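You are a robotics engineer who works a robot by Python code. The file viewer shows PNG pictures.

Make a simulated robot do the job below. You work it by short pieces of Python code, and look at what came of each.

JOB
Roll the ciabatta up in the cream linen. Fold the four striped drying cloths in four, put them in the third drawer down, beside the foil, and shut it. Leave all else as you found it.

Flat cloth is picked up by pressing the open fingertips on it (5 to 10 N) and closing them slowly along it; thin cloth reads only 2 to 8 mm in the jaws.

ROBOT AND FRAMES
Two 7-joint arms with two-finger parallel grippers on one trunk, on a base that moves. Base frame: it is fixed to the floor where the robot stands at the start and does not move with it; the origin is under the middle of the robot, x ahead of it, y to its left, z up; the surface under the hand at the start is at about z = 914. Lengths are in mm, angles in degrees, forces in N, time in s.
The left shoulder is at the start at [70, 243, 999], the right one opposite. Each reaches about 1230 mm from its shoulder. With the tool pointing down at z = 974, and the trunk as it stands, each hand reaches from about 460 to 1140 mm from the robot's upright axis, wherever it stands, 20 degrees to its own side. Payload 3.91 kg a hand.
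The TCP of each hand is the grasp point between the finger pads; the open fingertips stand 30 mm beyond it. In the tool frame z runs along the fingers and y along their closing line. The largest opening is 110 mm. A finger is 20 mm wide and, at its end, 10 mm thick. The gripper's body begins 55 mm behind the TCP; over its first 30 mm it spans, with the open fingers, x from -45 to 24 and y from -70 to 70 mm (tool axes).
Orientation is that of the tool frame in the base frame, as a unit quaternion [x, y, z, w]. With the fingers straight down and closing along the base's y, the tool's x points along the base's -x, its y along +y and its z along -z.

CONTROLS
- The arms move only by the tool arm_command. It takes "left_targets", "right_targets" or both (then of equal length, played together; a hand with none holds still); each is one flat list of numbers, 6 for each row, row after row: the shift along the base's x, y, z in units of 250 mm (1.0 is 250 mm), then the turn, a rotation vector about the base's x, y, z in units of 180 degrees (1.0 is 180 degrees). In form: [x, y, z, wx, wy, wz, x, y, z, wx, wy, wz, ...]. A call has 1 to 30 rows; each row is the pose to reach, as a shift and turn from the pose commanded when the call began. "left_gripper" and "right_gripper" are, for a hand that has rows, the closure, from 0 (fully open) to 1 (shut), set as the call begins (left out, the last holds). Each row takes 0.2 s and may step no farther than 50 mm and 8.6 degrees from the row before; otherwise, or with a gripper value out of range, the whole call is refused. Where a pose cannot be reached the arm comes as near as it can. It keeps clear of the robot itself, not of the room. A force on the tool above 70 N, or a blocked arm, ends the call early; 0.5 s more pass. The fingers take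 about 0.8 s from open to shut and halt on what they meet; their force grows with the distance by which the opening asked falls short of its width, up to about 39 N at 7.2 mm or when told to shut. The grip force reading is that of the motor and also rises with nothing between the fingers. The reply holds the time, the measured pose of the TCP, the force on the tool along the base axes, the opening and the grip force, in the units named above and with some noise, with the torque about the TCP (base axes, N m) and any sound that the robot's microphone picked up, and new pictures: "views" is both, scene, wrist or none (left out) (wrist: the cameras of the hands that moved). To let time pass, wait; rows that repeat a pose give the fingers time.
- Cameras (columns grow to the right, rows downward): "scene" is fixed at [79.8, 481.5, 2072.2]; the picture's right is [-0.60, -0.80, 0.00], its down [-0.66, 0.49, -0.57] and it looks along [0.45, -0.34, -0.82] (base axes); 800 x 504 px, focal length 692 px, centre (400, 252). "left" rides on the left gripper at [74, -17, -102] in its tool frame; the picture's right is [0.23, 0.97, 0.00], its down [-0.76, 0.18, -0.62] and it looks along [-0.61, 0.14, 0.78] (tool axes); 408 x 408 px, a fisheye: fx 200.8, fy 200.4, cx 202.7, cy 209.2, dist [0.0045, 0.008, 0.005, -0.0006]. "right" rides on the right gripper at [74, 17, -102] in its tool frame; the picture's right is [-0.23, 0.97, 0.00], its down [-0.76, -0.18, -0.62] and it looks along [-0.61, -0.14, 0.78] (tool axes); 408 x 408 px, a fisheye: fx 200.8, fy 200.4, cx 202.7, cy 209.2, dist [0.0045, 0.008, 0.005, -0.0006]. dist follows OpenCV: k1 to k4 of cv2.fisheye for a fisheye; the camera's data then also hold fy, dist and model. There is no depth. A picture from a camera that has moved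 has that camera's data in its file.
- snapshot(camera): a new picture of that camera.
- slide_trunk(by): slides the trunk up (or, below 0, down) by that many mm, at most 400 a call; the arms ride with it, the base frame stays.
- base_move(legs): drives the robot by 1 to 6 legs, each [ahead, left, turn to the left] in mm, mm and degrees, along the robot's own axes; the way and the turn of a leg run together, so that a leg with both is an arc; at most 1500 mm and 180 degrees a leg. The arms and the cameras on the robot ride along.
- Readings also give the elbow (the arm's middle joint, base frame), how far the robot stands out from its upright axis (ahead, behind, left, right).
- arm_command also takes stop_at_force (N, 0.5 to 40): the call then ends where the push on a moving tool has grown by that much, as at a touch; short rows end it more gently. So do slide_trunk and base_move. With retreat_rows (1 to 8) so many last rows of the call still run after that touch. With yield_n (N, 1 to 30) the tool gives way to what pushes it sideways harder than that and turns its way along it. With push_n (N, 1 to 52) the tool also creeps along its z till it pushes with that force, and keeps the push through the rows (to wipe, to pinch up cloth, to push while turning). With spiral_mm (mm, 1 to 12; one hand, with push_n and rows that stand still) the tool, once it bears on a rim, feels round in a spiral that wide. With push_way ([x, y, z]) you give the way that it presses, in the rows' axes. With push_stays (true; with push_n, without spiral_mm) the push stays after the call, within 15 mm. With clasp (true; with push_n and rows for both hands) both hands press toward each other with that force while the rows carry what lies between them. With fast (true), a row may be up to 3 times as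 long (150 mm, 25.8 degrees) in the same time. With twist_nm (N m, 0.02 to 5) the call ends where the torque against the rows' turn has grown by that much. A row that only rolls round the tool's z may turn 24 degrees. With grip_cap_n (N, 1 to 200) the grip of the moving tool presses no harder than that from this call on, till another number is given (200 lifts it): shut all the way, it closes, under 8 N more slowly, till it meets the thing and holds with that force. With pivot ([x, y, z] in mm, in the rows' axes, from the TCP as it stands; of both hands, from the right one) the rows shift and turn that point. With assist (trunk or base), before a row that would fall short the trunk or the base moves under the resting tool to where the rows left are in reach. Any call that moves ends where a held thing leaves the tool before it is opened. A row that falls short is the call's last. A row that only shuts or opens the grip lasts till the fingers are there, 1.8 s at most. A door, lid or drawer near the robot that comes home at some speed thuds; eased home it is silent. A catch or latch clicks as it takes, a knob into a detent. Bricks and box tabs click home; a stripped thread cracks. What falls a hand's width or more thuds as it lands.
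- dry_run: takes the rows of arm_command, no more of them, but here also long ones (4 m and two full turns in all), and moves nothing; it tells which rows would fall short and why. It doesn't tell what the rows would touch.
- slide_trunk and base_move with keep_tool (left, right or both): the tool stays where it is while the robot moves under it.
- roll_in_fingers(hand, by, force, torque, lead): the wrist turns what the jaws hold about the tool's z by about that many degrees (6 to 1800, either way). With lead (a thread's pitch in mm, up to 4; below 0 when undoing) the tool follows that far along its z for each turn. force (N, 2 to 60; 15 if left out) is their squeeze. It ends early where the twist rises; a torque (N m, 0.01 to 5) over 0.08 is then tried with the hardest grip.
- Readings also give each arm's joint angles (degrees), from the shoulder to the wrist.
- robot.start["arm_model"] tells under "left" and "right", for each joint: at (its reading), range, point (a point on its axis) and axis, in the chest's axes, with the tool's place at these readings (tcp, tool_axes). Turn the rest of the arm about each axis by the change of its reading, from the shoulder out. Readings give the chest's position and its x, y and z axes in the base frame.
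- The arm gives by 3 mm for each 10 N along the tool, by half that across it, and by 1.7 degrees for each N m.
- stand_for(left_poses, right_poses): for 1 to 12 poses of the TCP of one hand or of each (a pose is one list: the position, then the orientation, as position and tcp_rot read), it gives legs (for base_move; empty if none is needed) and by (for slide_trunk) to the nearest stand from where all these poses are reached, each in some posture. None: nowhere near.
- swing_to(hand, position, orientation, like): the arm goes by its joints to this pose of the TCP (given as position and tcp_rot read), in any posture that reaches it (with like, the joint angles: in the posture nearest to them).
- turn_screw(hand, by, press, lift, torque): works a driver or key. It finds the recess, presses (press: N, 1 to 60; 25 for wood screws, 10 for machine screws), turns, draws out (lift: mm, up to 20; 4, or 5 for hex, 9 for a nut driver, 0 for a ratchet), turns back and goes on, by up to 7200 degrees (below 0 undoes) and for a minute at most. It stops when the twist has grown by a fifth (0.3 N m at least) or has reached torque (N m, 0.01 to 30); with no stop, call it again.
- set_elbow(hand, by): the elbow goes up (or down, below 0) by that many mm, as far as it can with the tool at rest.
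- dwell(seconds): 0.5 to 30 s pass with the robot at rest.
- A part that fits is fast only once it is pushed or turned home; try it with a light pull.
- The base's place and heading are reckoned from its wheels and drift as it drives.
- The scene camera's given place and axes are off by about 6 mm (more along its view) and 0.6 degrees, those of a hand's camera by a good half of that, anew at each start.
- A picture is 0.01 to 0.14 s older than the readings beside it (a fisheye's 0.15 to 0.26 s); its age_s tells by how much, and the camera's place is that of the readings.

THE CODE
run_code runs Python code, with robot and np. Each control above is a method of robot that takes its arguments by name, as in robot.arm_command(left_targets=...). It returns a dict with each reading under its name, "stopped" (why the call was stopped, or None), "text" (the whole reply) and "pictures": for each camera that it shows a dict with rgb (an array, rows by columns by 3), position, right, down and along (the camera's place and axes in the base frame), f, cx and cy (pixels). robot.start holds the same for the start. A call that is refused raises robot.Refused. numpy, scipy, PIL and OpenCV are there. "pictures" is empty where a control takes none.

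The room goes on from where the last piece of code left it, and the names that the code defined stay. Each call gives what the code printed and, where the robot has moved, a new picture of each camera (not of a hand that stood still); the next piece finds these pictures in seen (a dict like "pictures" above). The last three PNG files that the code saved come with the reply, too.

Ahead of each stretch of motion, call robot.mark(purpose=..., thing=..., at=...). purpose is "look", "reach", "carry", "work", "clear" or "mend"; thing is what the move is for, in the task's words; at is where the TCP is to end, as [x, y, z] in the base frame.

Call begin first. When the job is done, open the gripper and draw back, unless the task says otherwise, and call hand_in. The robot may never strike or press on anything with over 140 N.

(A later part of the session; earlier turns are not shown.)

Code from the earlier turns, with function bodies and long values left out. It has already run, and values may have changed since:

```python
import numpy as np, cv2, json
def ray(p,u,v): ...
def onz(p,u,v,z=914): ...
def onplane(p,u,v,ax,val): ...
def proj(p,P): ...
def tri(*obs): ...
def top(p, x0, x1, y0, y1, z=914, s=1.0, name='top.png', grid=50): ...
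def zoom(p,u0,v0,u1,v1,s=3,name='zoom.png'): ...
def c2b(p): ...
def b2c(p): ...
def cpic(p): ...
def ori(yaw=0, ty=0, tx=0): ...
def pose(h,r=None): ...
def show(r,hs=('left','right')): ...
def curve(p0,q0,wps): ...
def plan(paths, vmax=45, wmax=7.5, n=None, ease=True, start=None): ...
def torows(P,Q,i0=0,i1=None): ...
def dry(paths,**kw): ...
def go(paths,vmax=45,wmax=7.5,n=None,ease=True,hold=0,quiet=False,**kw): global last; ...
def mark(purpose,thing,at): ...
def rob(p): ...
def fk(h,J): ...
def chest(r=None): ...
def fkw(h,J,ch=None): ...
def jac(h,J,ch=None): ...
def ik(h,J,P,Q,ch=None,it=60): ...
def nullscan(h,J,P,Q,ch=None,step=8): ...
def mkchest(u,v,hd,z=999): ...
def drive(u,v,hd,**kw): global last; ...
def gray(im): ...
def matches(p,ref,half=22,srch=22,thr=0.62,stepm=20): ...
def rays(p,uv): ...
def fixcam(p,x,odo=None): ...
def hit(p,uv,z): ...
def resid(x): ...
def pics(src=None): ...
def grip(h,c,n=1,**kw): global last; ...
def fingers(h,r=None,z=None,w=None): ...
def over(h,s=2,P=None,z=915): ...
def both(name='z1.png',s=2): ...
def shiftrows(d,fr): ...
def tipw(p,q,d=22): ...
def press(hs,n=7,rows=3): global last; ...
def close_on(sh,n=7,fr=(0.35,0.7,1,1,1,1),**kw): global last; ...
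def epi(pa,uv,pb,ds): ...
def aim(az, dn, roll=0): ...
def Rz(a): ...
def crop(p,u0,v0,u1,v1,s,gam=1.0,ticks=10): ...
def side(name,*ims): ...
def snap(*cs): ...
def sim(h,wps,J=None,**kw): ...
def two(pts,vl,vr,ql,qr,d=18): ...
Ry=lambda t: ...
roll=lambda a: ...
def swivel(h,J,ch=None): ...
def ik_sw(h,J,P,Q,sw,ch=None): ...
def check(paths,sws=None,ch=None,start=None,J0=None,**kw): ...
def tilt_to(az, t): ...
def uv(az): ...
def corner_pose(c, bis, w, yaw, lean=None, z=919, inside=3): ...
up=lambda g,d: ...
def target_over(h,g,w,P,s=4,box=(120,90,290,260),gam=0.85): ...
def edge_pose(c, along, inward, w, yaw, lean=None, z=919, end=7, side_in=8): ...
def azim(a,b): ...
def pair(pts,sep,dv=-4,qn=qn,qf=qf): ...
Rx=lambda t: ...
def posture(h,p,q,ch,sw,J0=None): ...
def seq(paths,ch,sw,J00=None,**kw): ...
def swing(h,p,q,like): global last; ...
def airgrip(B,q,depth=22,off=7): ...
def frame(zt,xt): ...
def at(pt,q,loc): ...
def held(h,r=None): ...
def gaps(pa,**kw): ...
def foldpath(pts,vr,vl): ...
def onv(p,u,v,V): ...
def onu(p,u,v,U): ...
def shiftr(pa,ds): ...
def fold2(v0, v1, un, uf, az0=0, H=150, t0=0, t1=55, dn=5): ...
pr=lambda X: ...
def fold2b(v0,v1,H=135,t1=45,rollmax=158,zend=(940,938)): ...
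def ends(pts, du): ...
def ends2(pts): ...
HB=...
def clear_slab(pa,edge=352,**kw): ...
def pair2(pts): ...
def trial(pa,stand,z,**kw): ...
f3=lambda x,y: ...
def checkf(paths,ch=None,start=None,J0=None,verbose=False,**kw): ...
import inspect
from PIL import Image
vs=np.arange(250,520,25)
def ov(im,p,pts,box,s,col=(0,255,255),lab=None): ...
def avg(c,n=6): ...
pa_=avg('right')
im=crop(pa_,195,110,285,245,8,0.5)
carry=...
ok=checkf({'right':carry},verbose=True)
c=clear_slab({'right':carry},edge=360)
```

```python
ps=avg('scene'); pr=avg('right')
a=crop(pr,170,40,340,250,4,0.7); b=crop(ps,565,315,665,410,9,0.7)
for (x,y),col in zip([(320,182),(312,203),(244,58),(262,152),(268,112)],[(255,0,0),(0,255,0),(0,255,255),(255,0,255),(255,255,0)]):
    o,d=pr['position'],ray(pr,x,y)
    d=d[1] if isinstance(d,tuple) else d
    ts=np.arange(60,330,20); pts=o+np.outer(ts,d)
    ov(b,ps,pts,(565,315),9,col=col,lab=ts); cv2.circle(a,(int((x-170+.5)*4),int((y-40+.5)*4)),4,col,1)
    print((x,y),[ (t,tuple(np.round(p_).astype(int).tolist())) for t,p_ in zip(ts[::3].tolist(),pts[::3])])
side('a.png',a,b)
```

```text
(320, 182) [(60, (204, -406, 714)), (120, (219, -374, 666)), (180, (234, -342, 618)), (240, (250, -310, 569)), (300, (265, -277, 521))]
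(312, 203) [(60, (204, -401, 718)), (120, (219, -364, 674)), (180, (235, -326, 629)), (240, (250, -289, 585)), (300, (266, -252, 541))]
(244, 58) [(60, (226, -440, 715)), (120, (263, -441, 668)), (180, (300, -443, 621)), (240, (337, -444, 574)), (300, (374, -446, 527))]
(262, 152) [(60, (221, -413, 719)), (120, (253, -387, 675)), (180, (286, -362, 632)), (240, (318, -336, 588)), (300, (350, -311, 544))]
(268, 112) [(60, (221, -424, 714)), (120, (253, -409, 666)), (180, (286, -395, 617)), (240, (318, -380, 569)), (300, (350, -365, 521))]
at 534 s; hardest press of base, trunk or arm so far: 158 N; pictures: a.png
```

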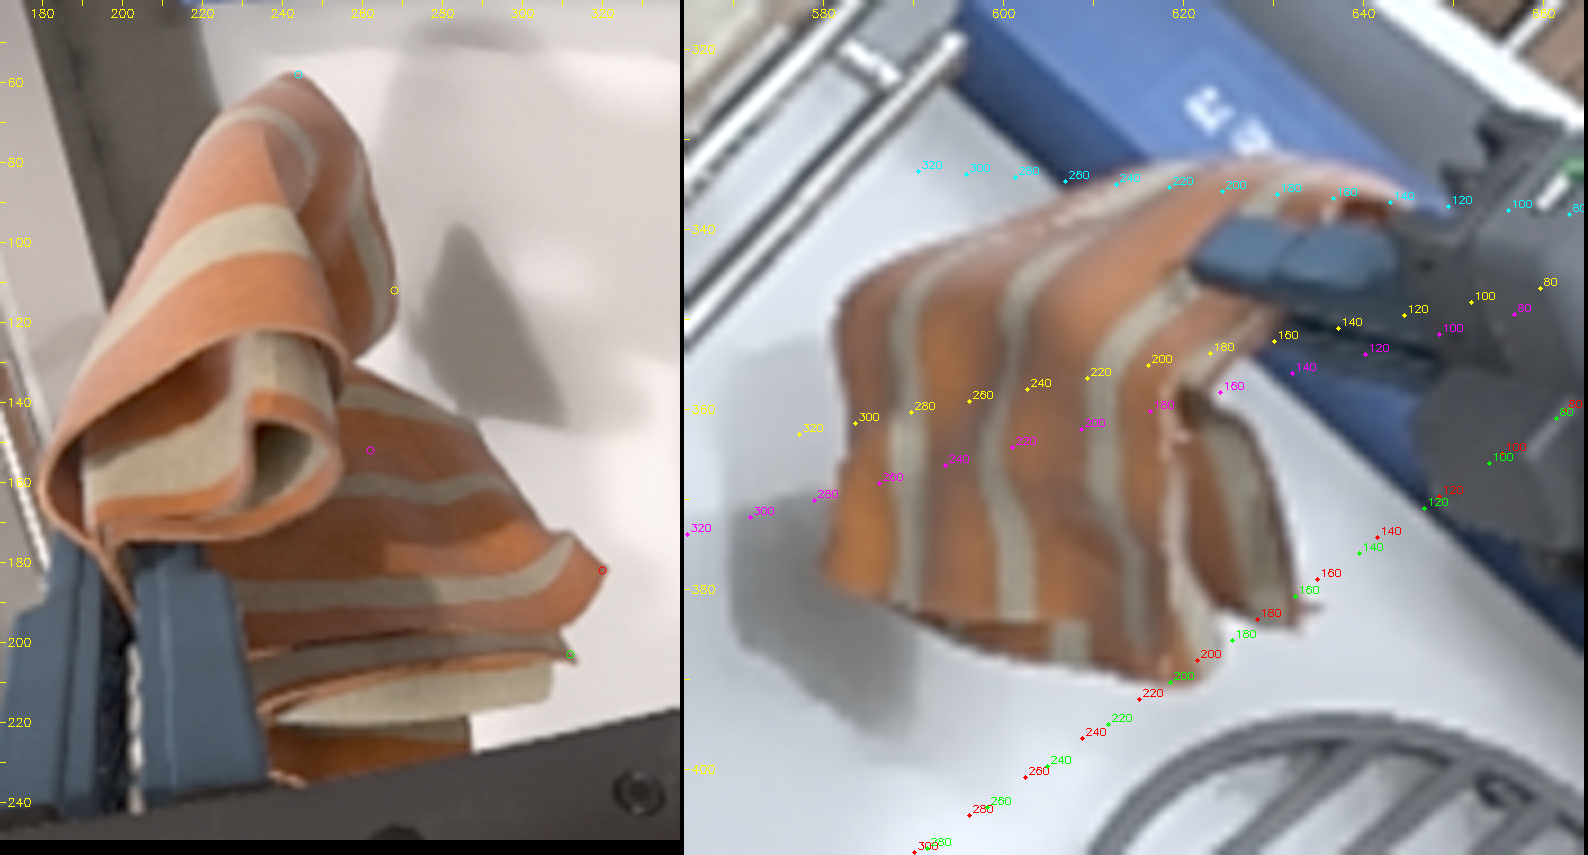

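```python
HND=[np.array([380,v,z]) for v in np.arange(-470,-170,20) for z in (660,812)]
def clear_dr(pa):
    (Ps,Qs)=plan(pa)['right']; m=[1e9]*4
    for p,q in zip(Ps,Qs):
        X=p+q.apply(HB); F=p+q.apply([[0,y,z] for y in(-13,13) for z in(30,0,-30)])
        A=np.vstack([X,F])
        m[0]=min(m[0],min(np.linalg.norm(A[:,[0,2]]-[380,z],axis=1).min() for z in(660,812))-7)
        m[1]=min(m[1],np.maximum(408-A[:,0],598-A[:,2]).min())
        m[2]=min(m[2],np.maximum(X[:,2]-490,np.linalg.norm(X[:,:2]-[148,-345],axis=1)-92).min())
        m[3]=min(m[3],np.maximum(X[:,2]-522,X[:,1]+465).min())
    print('clear: handles, upper front, trivet, foil',np.round(m)); return min(m)
lay1=[tipw((325,-320,625),aim(1.5,34,90),30),tipw((372,-295,597),aim(1.5,30,90),30),tipw((368,-297,565),aim(1.5,33,90),30),tipw((355,-303,540),aim(1.5,37,90),30)]
lay2=[tipw((318,-335,510),aim(1.5,46,90),30),tipw((270,-368,486),aim(1.5,57,90),30)]
ok=checkf({'right':lay1+lay2}); c=clear_dr({'right':lay1+lay2})
if ok and c>10:
    r=go({'right':lay1},vmax=18,hold=1)
    P={'right':avg('right',3),'scene':avg('scene',3)}
    side('a.png',crop(P['right'],120,20,360,260,3,0.7),crop(P['scene'],520,300,700,450,5,0.8))
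```

```text
right free end [  29.   58. -107.   83.  -21.  -41.   48.] min [  29.   55. -107.   82.  -36.  -63.   45.] max [  32.   73. -102.  107.  -21.  -41.   52.] elb [ 132. -562. 1133.] []
clear: handles, upper front, trivet, foil [37. 30. 29. 32.]
right [ 330.5 -303.5  558.4] z [ 0.8   0.03 -0.6 ] y [-0.6  -0.01 -0.8 ] F [ 0.3  0.4 -0.4] w 4.1 g 39.1 elb [ 134. -542. 1119.] J [  29.   56. -102.   84.  -34.  -57.   52.]
t 537.0 stopped None base [-352.  -30.] 24.5 chest z 1413.7
   right joints allow a turn about the tool's z of: [300.0, -240.0] | hardest press of base, trunk or arm so far: 158 N | stops so far: 3
at 537 s; hardest press of base, trunk or arm so far: 158 N; pictures: scene, right, a.png
```

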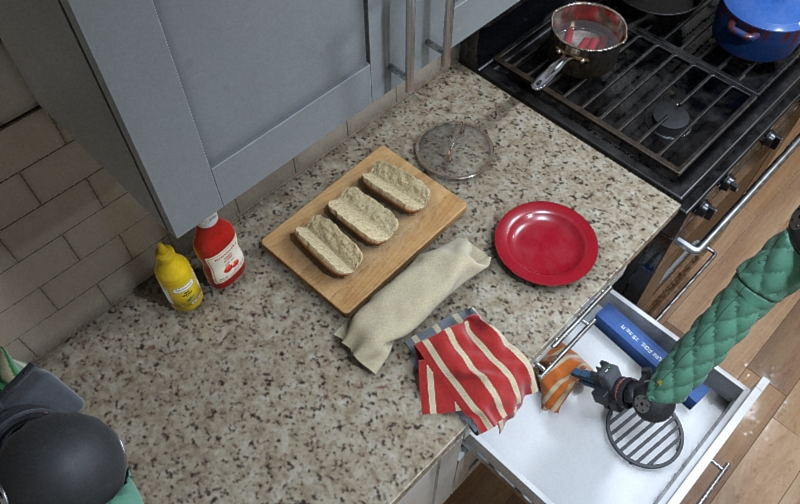

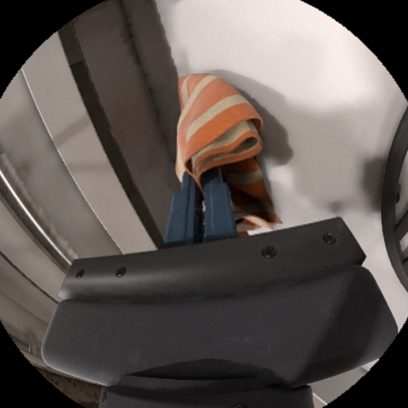

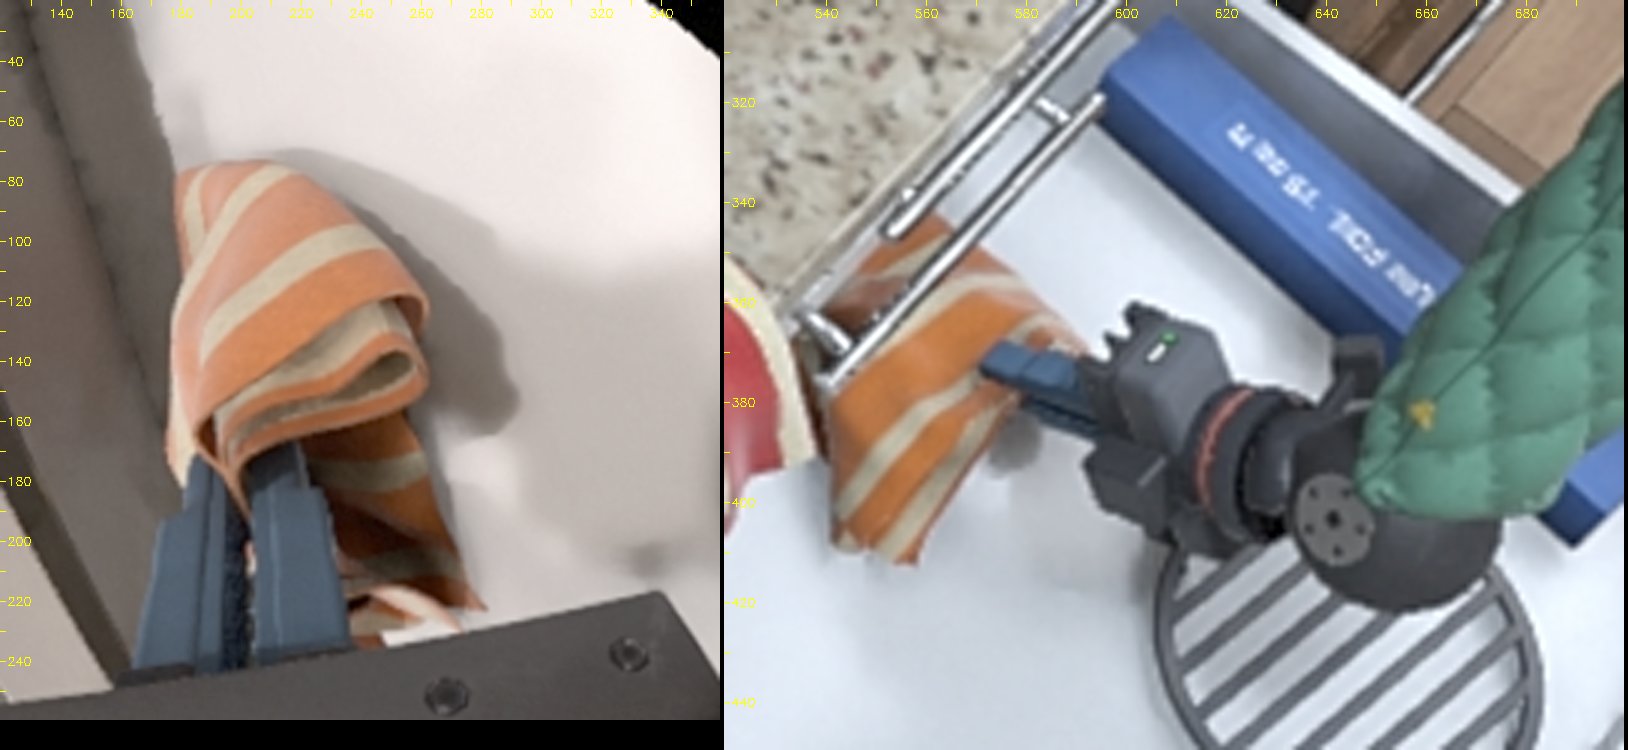

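```python
r=go({'right':lay2},vmax=14,stop_at_force=5)
P={'right':avg('right',3),'scene':avg('scene',3)}
side('a.png',crop(P['right'],120,20,360,260,3,0.7),crop(P['scene'],520,300,700,450,5,0.8))
```

```text
right [ 266.  -359.1  516.8] z [ 0.59  0.02 -0.81] y [-0.81 -0.02 -0.59] F [-0.8  0.1  3.3] w 4.1 g 38.9 elb [ 127. -562. 1134.] J [  28.   58. -105.   84.  -24.  -43.   50.]
t 541.8 stopped stopped in row 8 (right hand): the force on the tool changed by as much as was asked; the commanded pose now lies on the row's line, as far along as the tool got base [-352.  -30.] 24.5 chest z 1415.2
   right joints allow a turn about the tool's z of: [300.0, -240.0] | hardest press of base, trunk or arm so far: 158 N | stops so far: 3 | stopped in row 8 (right hand): the force on the tool changed by as much as was asked; the commanded pose now lies on the row's line, as far along as the tool got
at 542 s; hardest press of base, trunk or arm so far: 158 N; pictures: scene, right, a.png
```

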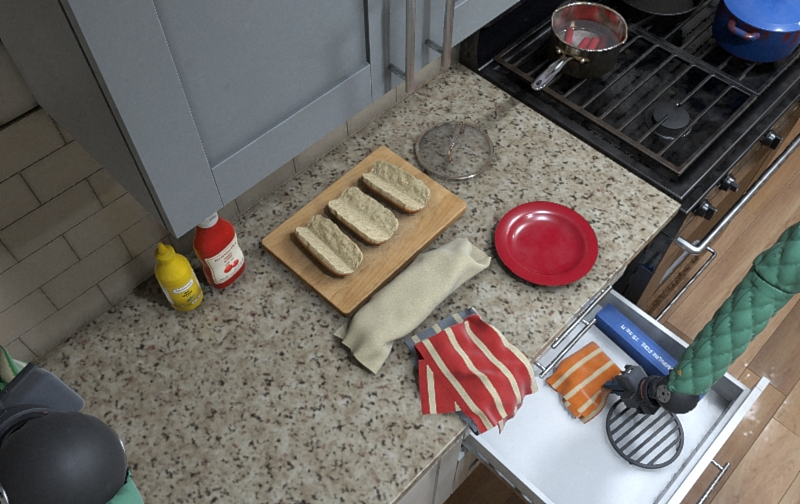

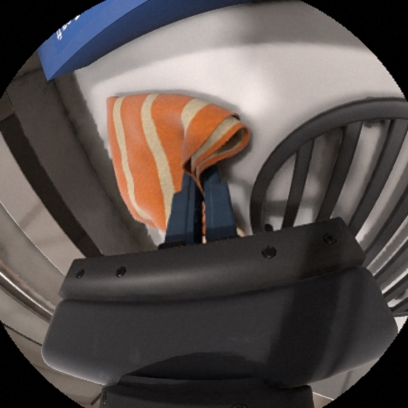

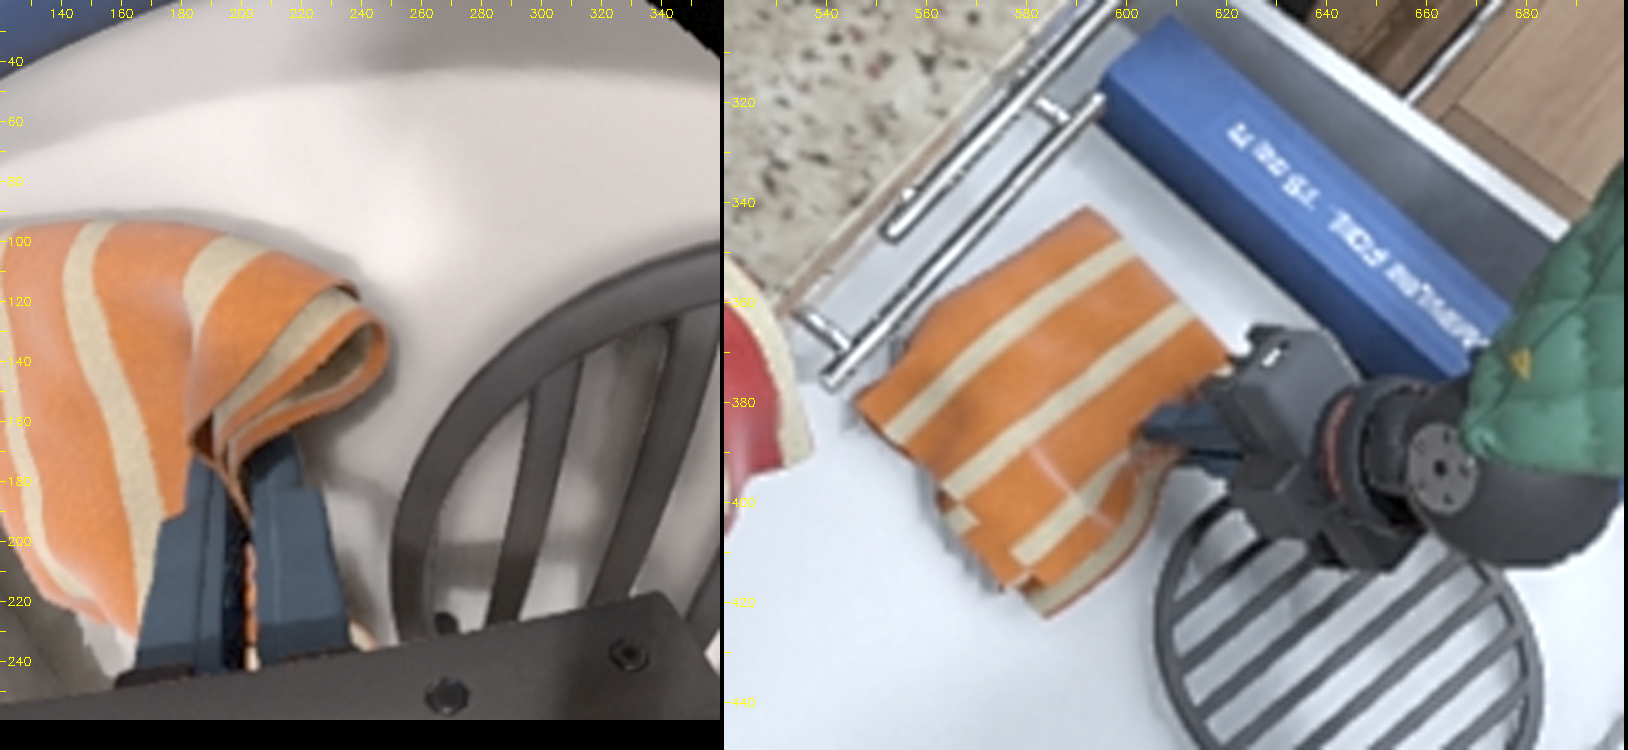

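```python
a=top(P['scene'],150,500,-560,-200,z=488,s=2,name=None)
b=top(P['right'],150,500,-560,-200,z=486,s=2,name=None)
side('a.png',a,b)
p,q=pose('right'); print('tips',p+q.apply([0,0,30]), 'lowest body',(p+q.apply(HB))[:,2].min())
```

```text
tips [ 283.60453488 -358.47066527  492.54871848] lowest body 519.9820275576383
at 542 s; hardest press of base, trunk or arm so far: 158 N; pictures: a.png
```

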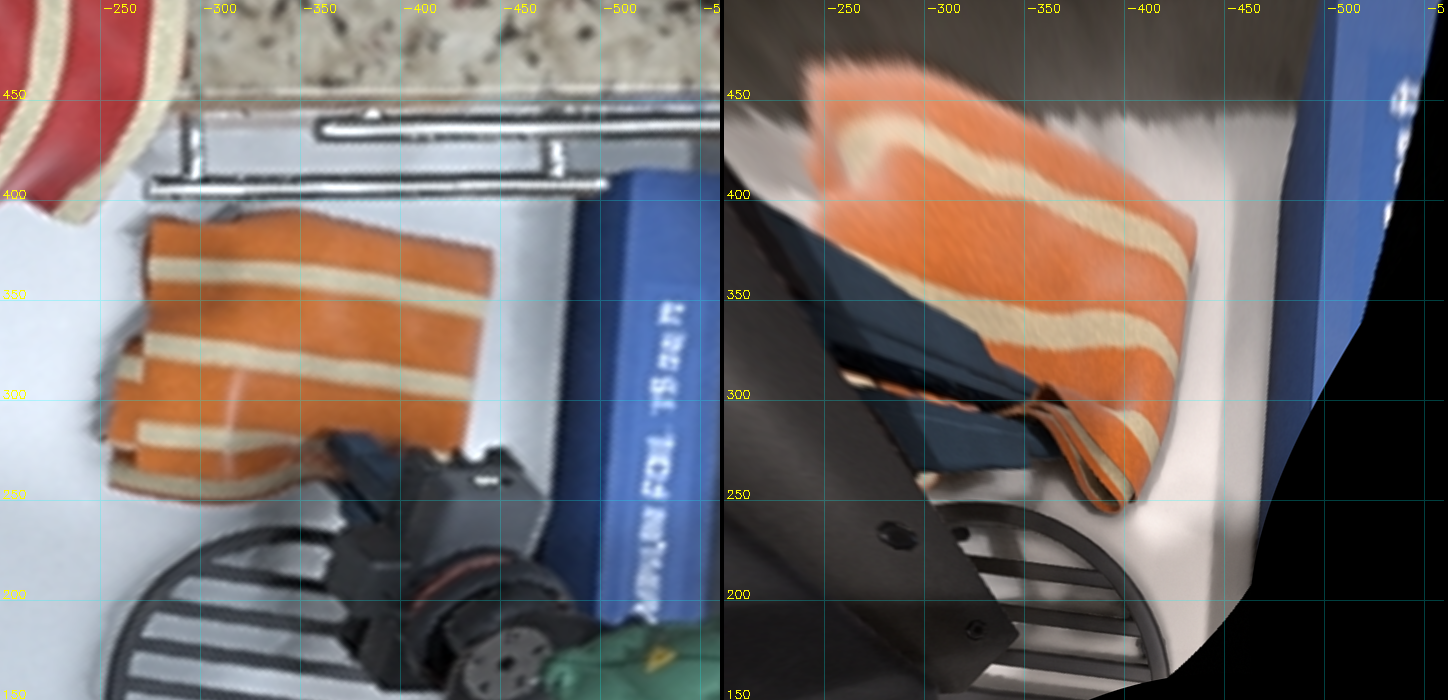

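```python
ZF=485
q54=pose('right')[1]
r=go({'right':[tipw((293,-380,499),q54,30)]},vmax=12,quiet=True)
mark('clear','folded orange drying cloth',(190,-370,660))
last=robot.arm_command(right_targets=shiftrows([0,0,1.5],(1,1,1)),right_gripper=1-20/110)
out=[tipw((276,-380,515),q54,30),tipw((255,-378,552),q54,30),tipw((225,-365,640),q54,30)]
clear_dr({'right':out})
r=go({'right':out},vmax=22)
P={'right':avg('right',3),'scene':avg('scene',3)}
side('a.png',crop(P['right'],60,20,300,260,3,0.7),top(P['scene'],150,500,-560,-200,z=492,s=2,name=None))
```

```text
clear: handles, upper front, trivet, foil [ 87. 104.  37.  40.]
right [ 207.5 -366.1  664.8] z [ 0.58  0.02 -0.81] y [-0.81 -0.02 -0.58] F [-0.1  0.1 -0.3] w 20.1 g 0.0 elb [ 109. -641. 1243.] J [  31.   73. -106.  108.  -21.  -52.   42.]
t 546.3 stopped None base [-352.  -30.] 24.5 chest z 1414.4
   right joints allow a turn about the tool's z of: [140.0, -230.0] | hardest press of base, trunk or arm so far: 158 N | stops so far: 3
at 547 s; hardest press of base, trunk or arm so far: 158 N; pictures: scene, right, a.png
```

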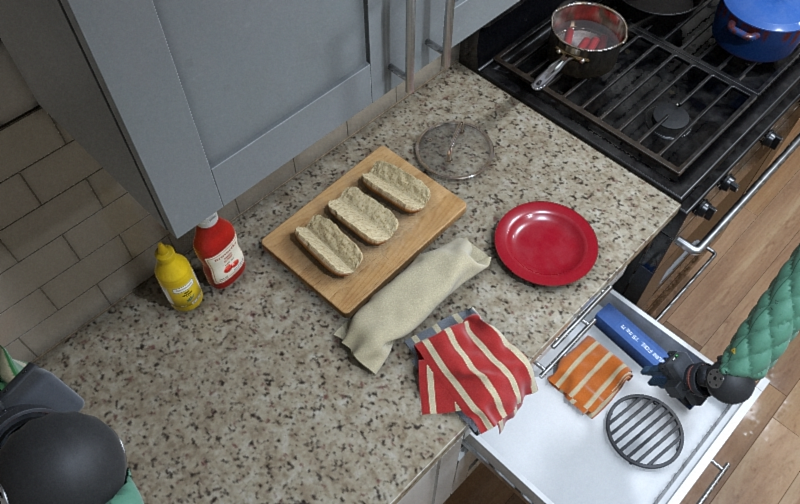

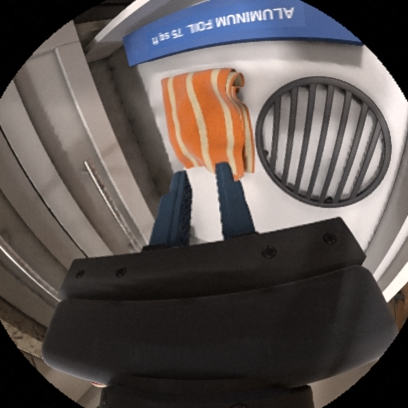

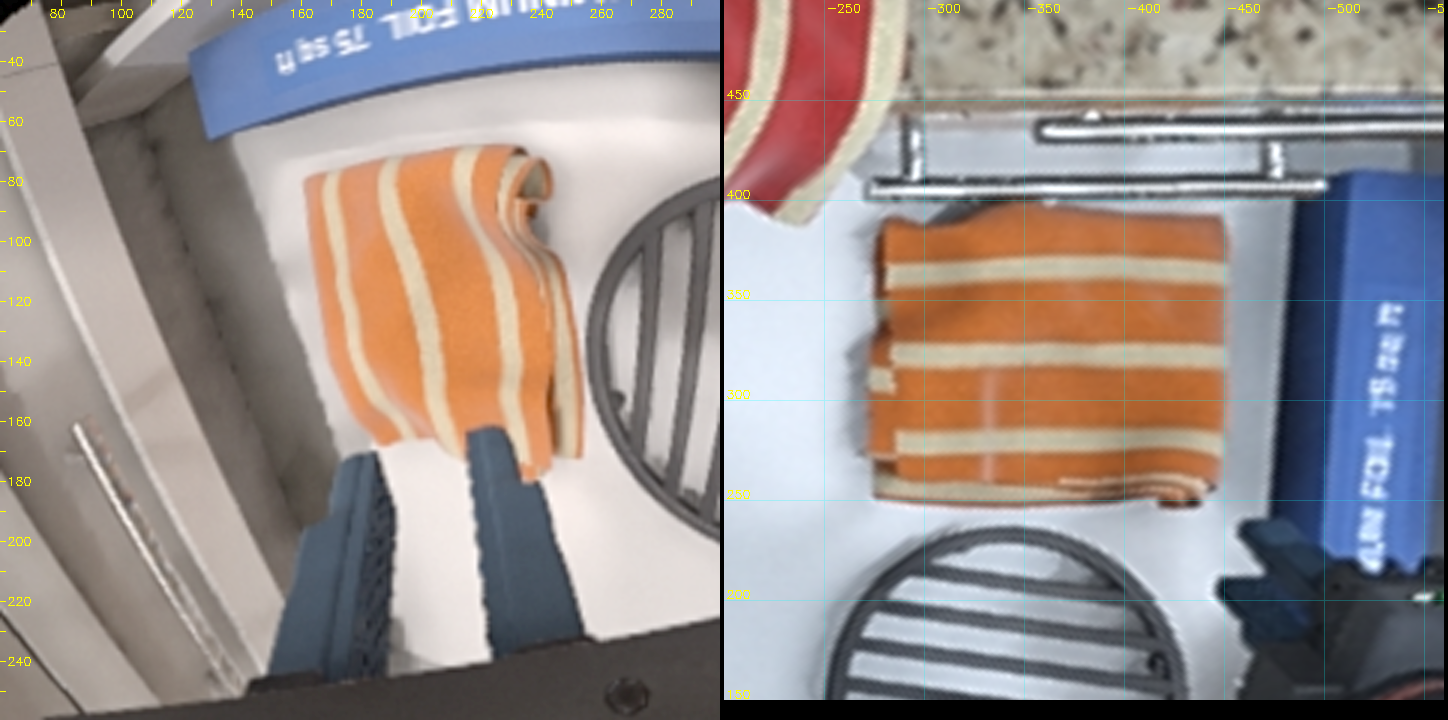

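```python
pl=avg('left',4)
Image.fromarray(crop(pl,100,0,330,270,4,0.8)).save('a.png')
print(pl['position'],pl['along'],pl['down'])
import sys
names=[k for k,v in globals().items() if not k.startswith('_') and not inspect.ismodule(v)]
print(names)
```

```text
[ 461.85972665  546.75798072 1461.20859021] [0.91363553 0.39378642 0.10076158] [-0.16987596  0.14479397  0.97477585]
['robot', 'seen', 'R', 'k', 'v', 'ray', 'onz', 'onplane', 'proj', 'tri', 'top', 'zoom', 'S0', 'sc', 'a', 'b', 'TH', 'RC', 'c2b', 'b2c', 'cpic', 'C', 'z', 'nm', 'u', 'R0', 'ori', 'last', 'pose', 'PchipInterpolator', 'CubicSpline', 'Slerp', 'RotationSpline', 'show', 'curve', 'plan', 'torows', 'dry', 'go', 'mark', 'rob', 'd', 'S1', 'L0', 'th', 'A', 'leg', 'S2', 'c', 'AM', 'fk', 'chest', 'fkw', 'h', 'p', 'Rm', 'pts', 'axs', 'jac', 'ik', 'nullscan', 'o', 'mkchest', 'JL', 'JR', 'st', 'ch', 'J', 'ps', 's', 'P', 'Jk', 'drive', 'least_squares', 'S3', 'S0c', 'gray', 'X0', 'X1', 'Y0', 'Y1', 'matches', 'REF', 'M', 'S', 'm', 'rays', 'fixcam', 'hit', 'resid', 'sol', 'x', 'CAL', 'pics', 'P3', 'l1', 'r2', 'grip', 'fingers', 'over', 'both', 'shiftrows', 'fr', 'tipw', 'arc', 'paths', 'press', 'close_on', 'q', 'PA', 'PB', 'PC', 'px', 'epi', 'uv', 'im', 'im2', 'aim', 'Rz', 'crop', 'side', 'PD', 'B', 'qg', 'T', 'pin', 't', 'X', 'snap', 'l', 'D', 'sim', 'two', 'ql', 'qr', 'dv', 'w', 'Ry', 'roll', 'tx', 'ro', 'swivel', 'ik_sw', 'check', 'pl', 'ql_', 'pr', 'qr_', 'ok', 'VS', 'PR', 'tilt_to', 'corner_pose', 'gl', 'gr', 'up', 'gr2', 'target_over', 'c1', 'e1', 'c2', 'e2', 'edge_pose', 'azim', 'al', 'qn', 'qf', 'gn', 'gf', 'pair', 'Rx', 'PO', 'n', 'g', 'pa', 'posture', 'seq', 'stand', 'o1', 'o2', 'yl', 'yr', 'vs', 'r0', 'near', 'yw', 'far', 'JRm', 'JLm', 'sw', 'az', 'qh', 'swing', 'J0', 'f', 'pp', 'P2', 'Bc', 'airgrip', 'dn', 'pre',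 'mr', 'frame', 'lp', 'sl', 'qR', 'out', 'pb', 'PS', 'lean', 'yaw', 'at', 'LOC', 'held', 'gaps', 'foldpath', 'lay', 'back', 'onv', 'onu', 'shiftr', 'fw', 'fold2', 'JRn', 'JLf', 'JLn', 'JRf', 'src', 'MISHAPS', 'gF', 'gN', 'fold2b', 'pn', 'qn0', 'pf', 'qf0', 'tn', 'tf', 'ends', 'ends2', 'HB', 'clear_slab', 'B_', 'C_', 'PE', 'T1', 'T2', 'T3', 'pair2', 'F', 'qG', 'PG', 'qG2', 'trial', 'H', 'i', 'hh', 's_', 'r_', 'PH', 'qH', 'f3', 'gH', 'g0', 'HANDLE0', 'g1', 'HANDLE1', 'PD1', 'checkf', 'ov', 'qa', 'qd0', 'qd1', 'carry', 'r', 'avg', 'pa_', 'y', 'col', 'ts', 'HND', 'clear_dr', 'lay1', 'lay2', 'ZF', 'q54']
at 547 s; hardest press of base, trunk or arm so far: 158 N; pictures: a.png
```

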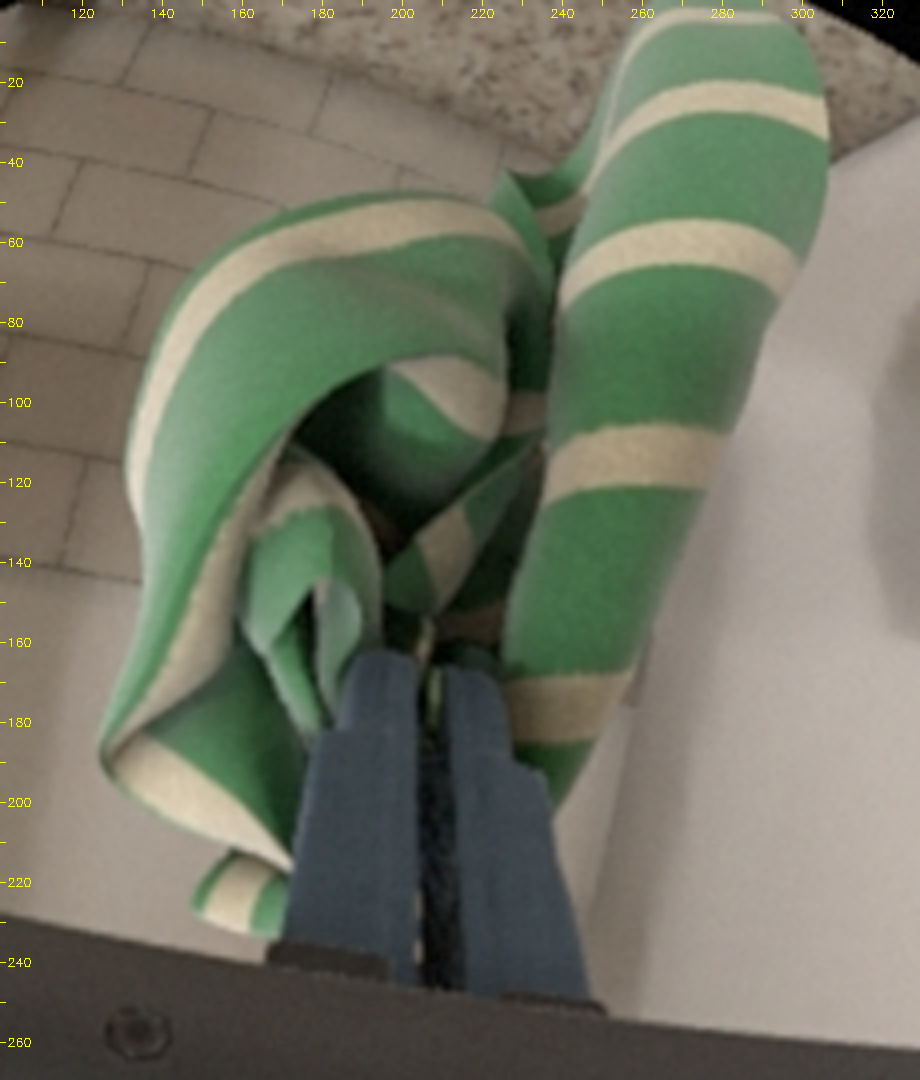

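```python
pl,ql=pose('left'); pr,qr=pose('right')
print(np.round(ql.as_matrix(),2))
for ro in (180,):
  for dnl in (60,70):
    pa={'right':[(np.array([215,-300,830.]),aim(12,45,105)),(np.array([255,-100,1020.]),aim(30,25,140)),(np.array([330,130,1150.]),aim(55,5,ro))],
        'left':[(np.array([560,570,1470.]),aim(14,40,180)),(np.array([530,510,1470.]),aim(10,52,180)),(np.array([500,440,1470.]),aim(5,dnl,180))]}
    checkf(pa,verbose=(dnl==70)); clear_slab(pa,edge=360)
```

```text
[[-0.51 -0.27  0.82]
 [-0.14  0.96  0.22]
 [-0.85 -0.   -0.53]]
right free end [ 49.  59. -77. 129. -26. -39.  90.] min [  31.   59. -106.  108.  -27.  -61.   41.] max [ 50.  84. -77. 140. -21. -39.  90.] elb [ 223. -523. 1218.] []
left free end [ 88.  25. -61.  80.  67. -91.  29.] min [ 83.  25. -61.  73.  47. -91.  28.] max [ 88.  29. -60.  80.  67. -63.  32.] elb [  -8.  609. 1415.] []
right body clearance to the slab 115
left body clearance to the slab 514
right free end [ 49.  59. -77. 129. -26. -39.  90.] min [  31.   59. -106.  108.  -27.  -61.   41.] max [ 50.  84. -77. 140. -21. -39.  90.] elb [ 223. -523. 1218.] []
[[  31   72 -106  108  -21  -52   41  114 -641 1239   97 -370  819]
 [  33   79 -104  120  -24  -55   43   98 -670 1294   88 -352  908]
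 [  36   84 -101  131  -27  -57   47   87 -685 1332   84 -311  999]
 [  40   82  -96  138  -27  -58   55  104 -673 1323   95 -243 1067]
 [  45   75  -90  140  -25  -58   63  144 -637 1290  120 -167 1117]
 [  49   67  -83  136  -23  -47   77  189 -584 1259  174  -95 1155]
 [  49   59  -77  129  -26  -39   90  223 -523 1218  221  -25 1166]]
left free end [ 90.  22. -62.  73.  72. -99.  27.] min [ 83.  22. -62.  73.  47. -99.  27.] max [ 90.  29. -60.  76.  72. -63.  32.] elb [  11.  589. 1432.] []
[[  83   29  -60   73   47  -63   32  -38  635 1379  417  549 1570]
 [  84   28  -60   73   50  -67   30  -34  632 1388  418  542 1583]
 [  86   28  -61   73   55  -73   29  -29  628 1397  418  528 1598]
 [  86   27  -61   75   58  -79   28  -24  624 1404  416  506 1611]
 [  87   26  -61   75   63  -85   28  -16  617 1412  417  482 1625]
 [  89   24  -62   74   68  -93   27   -1  602 1424  427  456 1640]
 [  90   22  -62   73   72  -99   27   11  589 1432  435  434 1649]]
right body clearance to the slab 115
left body clearance to the slab 514
at 547 s; hardest press of base, trunk or arm so far: 158 N; pictures: none, as the robot has not moved
```

```python
mark('reach','green striped drying cloth',(330,130,1150))
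r=go(pa,vmax=45,hold=3,right_gripper=1-38/110)
P={k:avg(k,3) for k in('right','left','scene')}
side('a.png',crop(P['right'],80,40,330,270,3,0.8),crop(P['left'],80,0,330,270,3,0.8))
```

```text
right [ 329.2  130.  1149.5] z [ 0.57  0.81 -0.09] y [-0.82  0.58  0.  ] F [0.2 0.1 0.4] w 38.1 g 0.2 elb [ 217. -526. 1221.] J [ 49.  59. -76. 131. -27. -40.  90.]
left [ 499.5  439.8 1469.6] z [ 0.34  0.03 -0.94] y [-0.09  1.    0.  ] F [0.8 0.4 0.3] w 3.6 g 39.2 elb [   3.  596. 1434.] J [  90.   23.  -62.   76.   72. -100.   28.]
t 551.4 stopped None base [-352.  -30.] 24.5 chest z 1415.1
   left joints allow a turn about the tool's z of: [200.0, -150.0] | right joints allow a turn about the tool's z of: [200.0, -300.0] | hardest press of base, trunk or arm so far: 158 N | stops so far: 3
at 554 s; hardest press of base, trunk or arm so far: 158 N; pictures: scene, right, left, a.png
```

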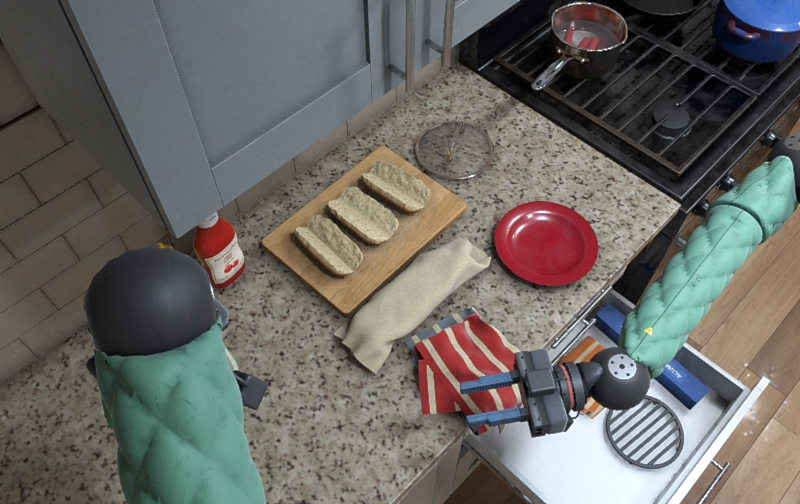

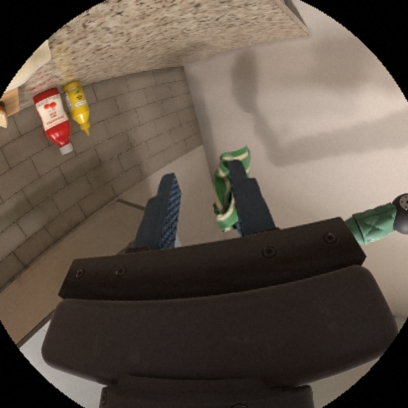

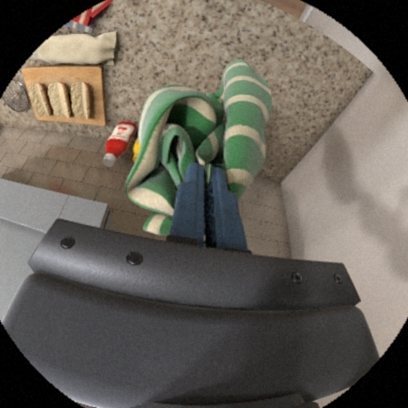

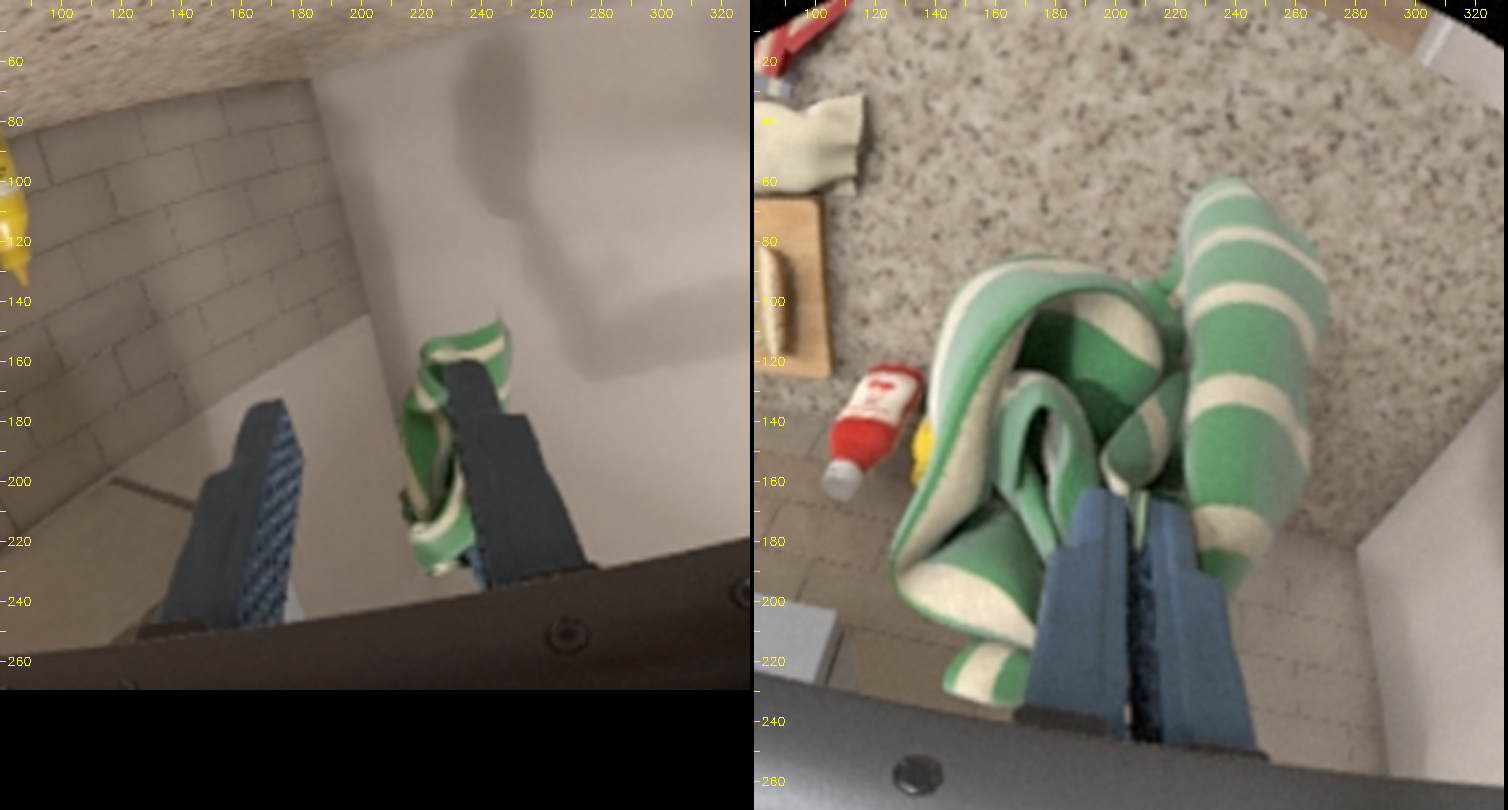

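```python
def epiov(pa,uvs,pb,boxa,boxb,sa,sb,ts,gam=0.8,name='a.png'):
    a=crop(pa,*boxa,sa,gam); b=crop(pb,*boxb,sb,gam)
    for (x,y),col in zip(uvs,[(255,0,0),(0,255,255),(255,0,255),(255,255,0),(0,0,255)]):
        o,d=ray(pa,x,y); pts=o+np.outer(ts,d)
        ov(b,pb,pts,boxb,sb,col=col,lab=ts); cv2.circle(a,(int((x-boxa[0]+.5)*sa),int((y-boxa[1]+.5)*sa)),5,col,1)
        print((x,y),[(int(t),np.round(p_).astype(int).tolist()) for t,p_ in zip(ts[::2],pts[::2])])
    side(name,a,b)
epiov(P['right'],[(245.5,143),(220,154),(249,153)],P['left'],(195,130,275,240),(110,30,290,250),8,4,np.arange(380,580,20))
```

```text
(245.5, 143) [(380, [419, 373, 1192]), (420, [437, 407, 1204]), (460, [455, 441, 1215]), (500, [472, 475, 1226]), (540, [490, 509, 1238])]
(220, 154) [(380, [461, 344, 1204]), (420, [483, 375, 1216]), (460, [505, 406, 1229]), (500, [526, 437, 1242]), (540, [548, 468, 1254])]
(249, 153) [(380, [413, 369, 1211]), (420, [430, 403, 1224]), (460, [447, 437, 1237]), (500, [464, 470, 1251]), (540, [481, 504, 1264])]
at 554 s; hardest press of base, trunk or arm so far: 158 N; pictures: a.png
```

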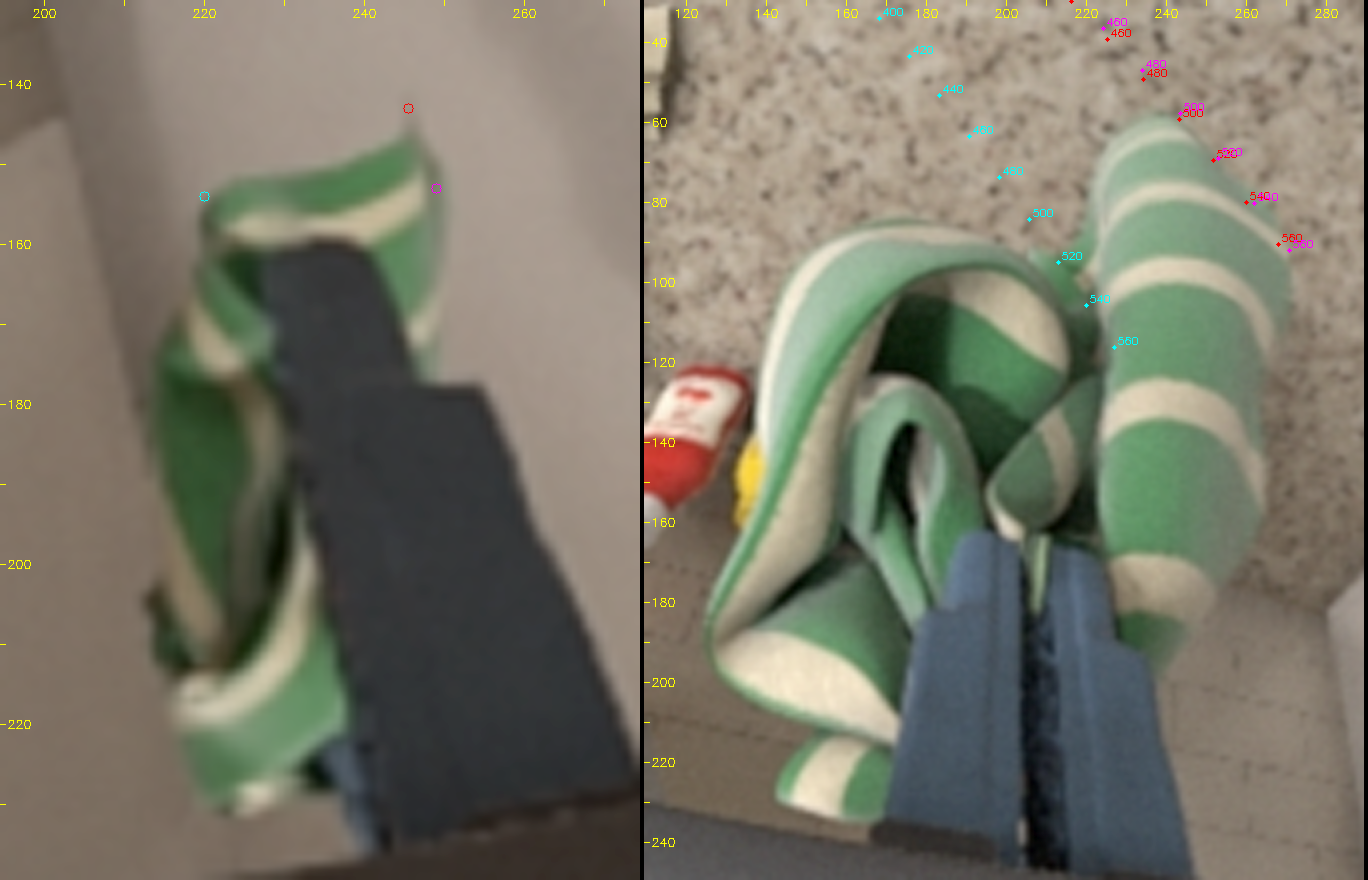

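```python
qg=aim(65,0,180)
pa={'right':[(np.array([437,352,1208.]),qg)]}
if checkf(pa):
    mark('reach','green striped drying cloth',(470,465,1230))
    r=go(pa,vmax=40,hold=2,right_gripper=1-56/110)
    P={k:avg(k,4) for k in('right','left')}
    side('a.png',crop(P['right'],130,90,290,260,6,0.75))
```

```text
right free end [ 62.  37. -77. 104. -20. -24.  87.] min [ 49.  37. -77. 104. -27. -39.  87.] max [ 62.  59. -77. 130. -20. -24.  90.] elb [ 312. -319. 1212.] []
right [ 437.9  351.6 1207.8] z [ 0.43  0.9  -0.  ] y [-0.9   0.43  0.  ] F [0.  0.2 0.4] w 55.9 g 0.1 elb [ 308. -325. 1219.] J [ 63.  38. -77. 105. -19. -25.  87.]
t 556.7 stopped None base [-352.  -30.] 24.5 chest z 1415.8
   right joints allow a turn about the tool's z of: [200.0, -330.0] | hardest press of base, trunk or arm so far: 158 N | stops so far: 3
at 557 s; hardest press of base, trunk or arm so far: 158 N; pictures: scene, right, a.png
```

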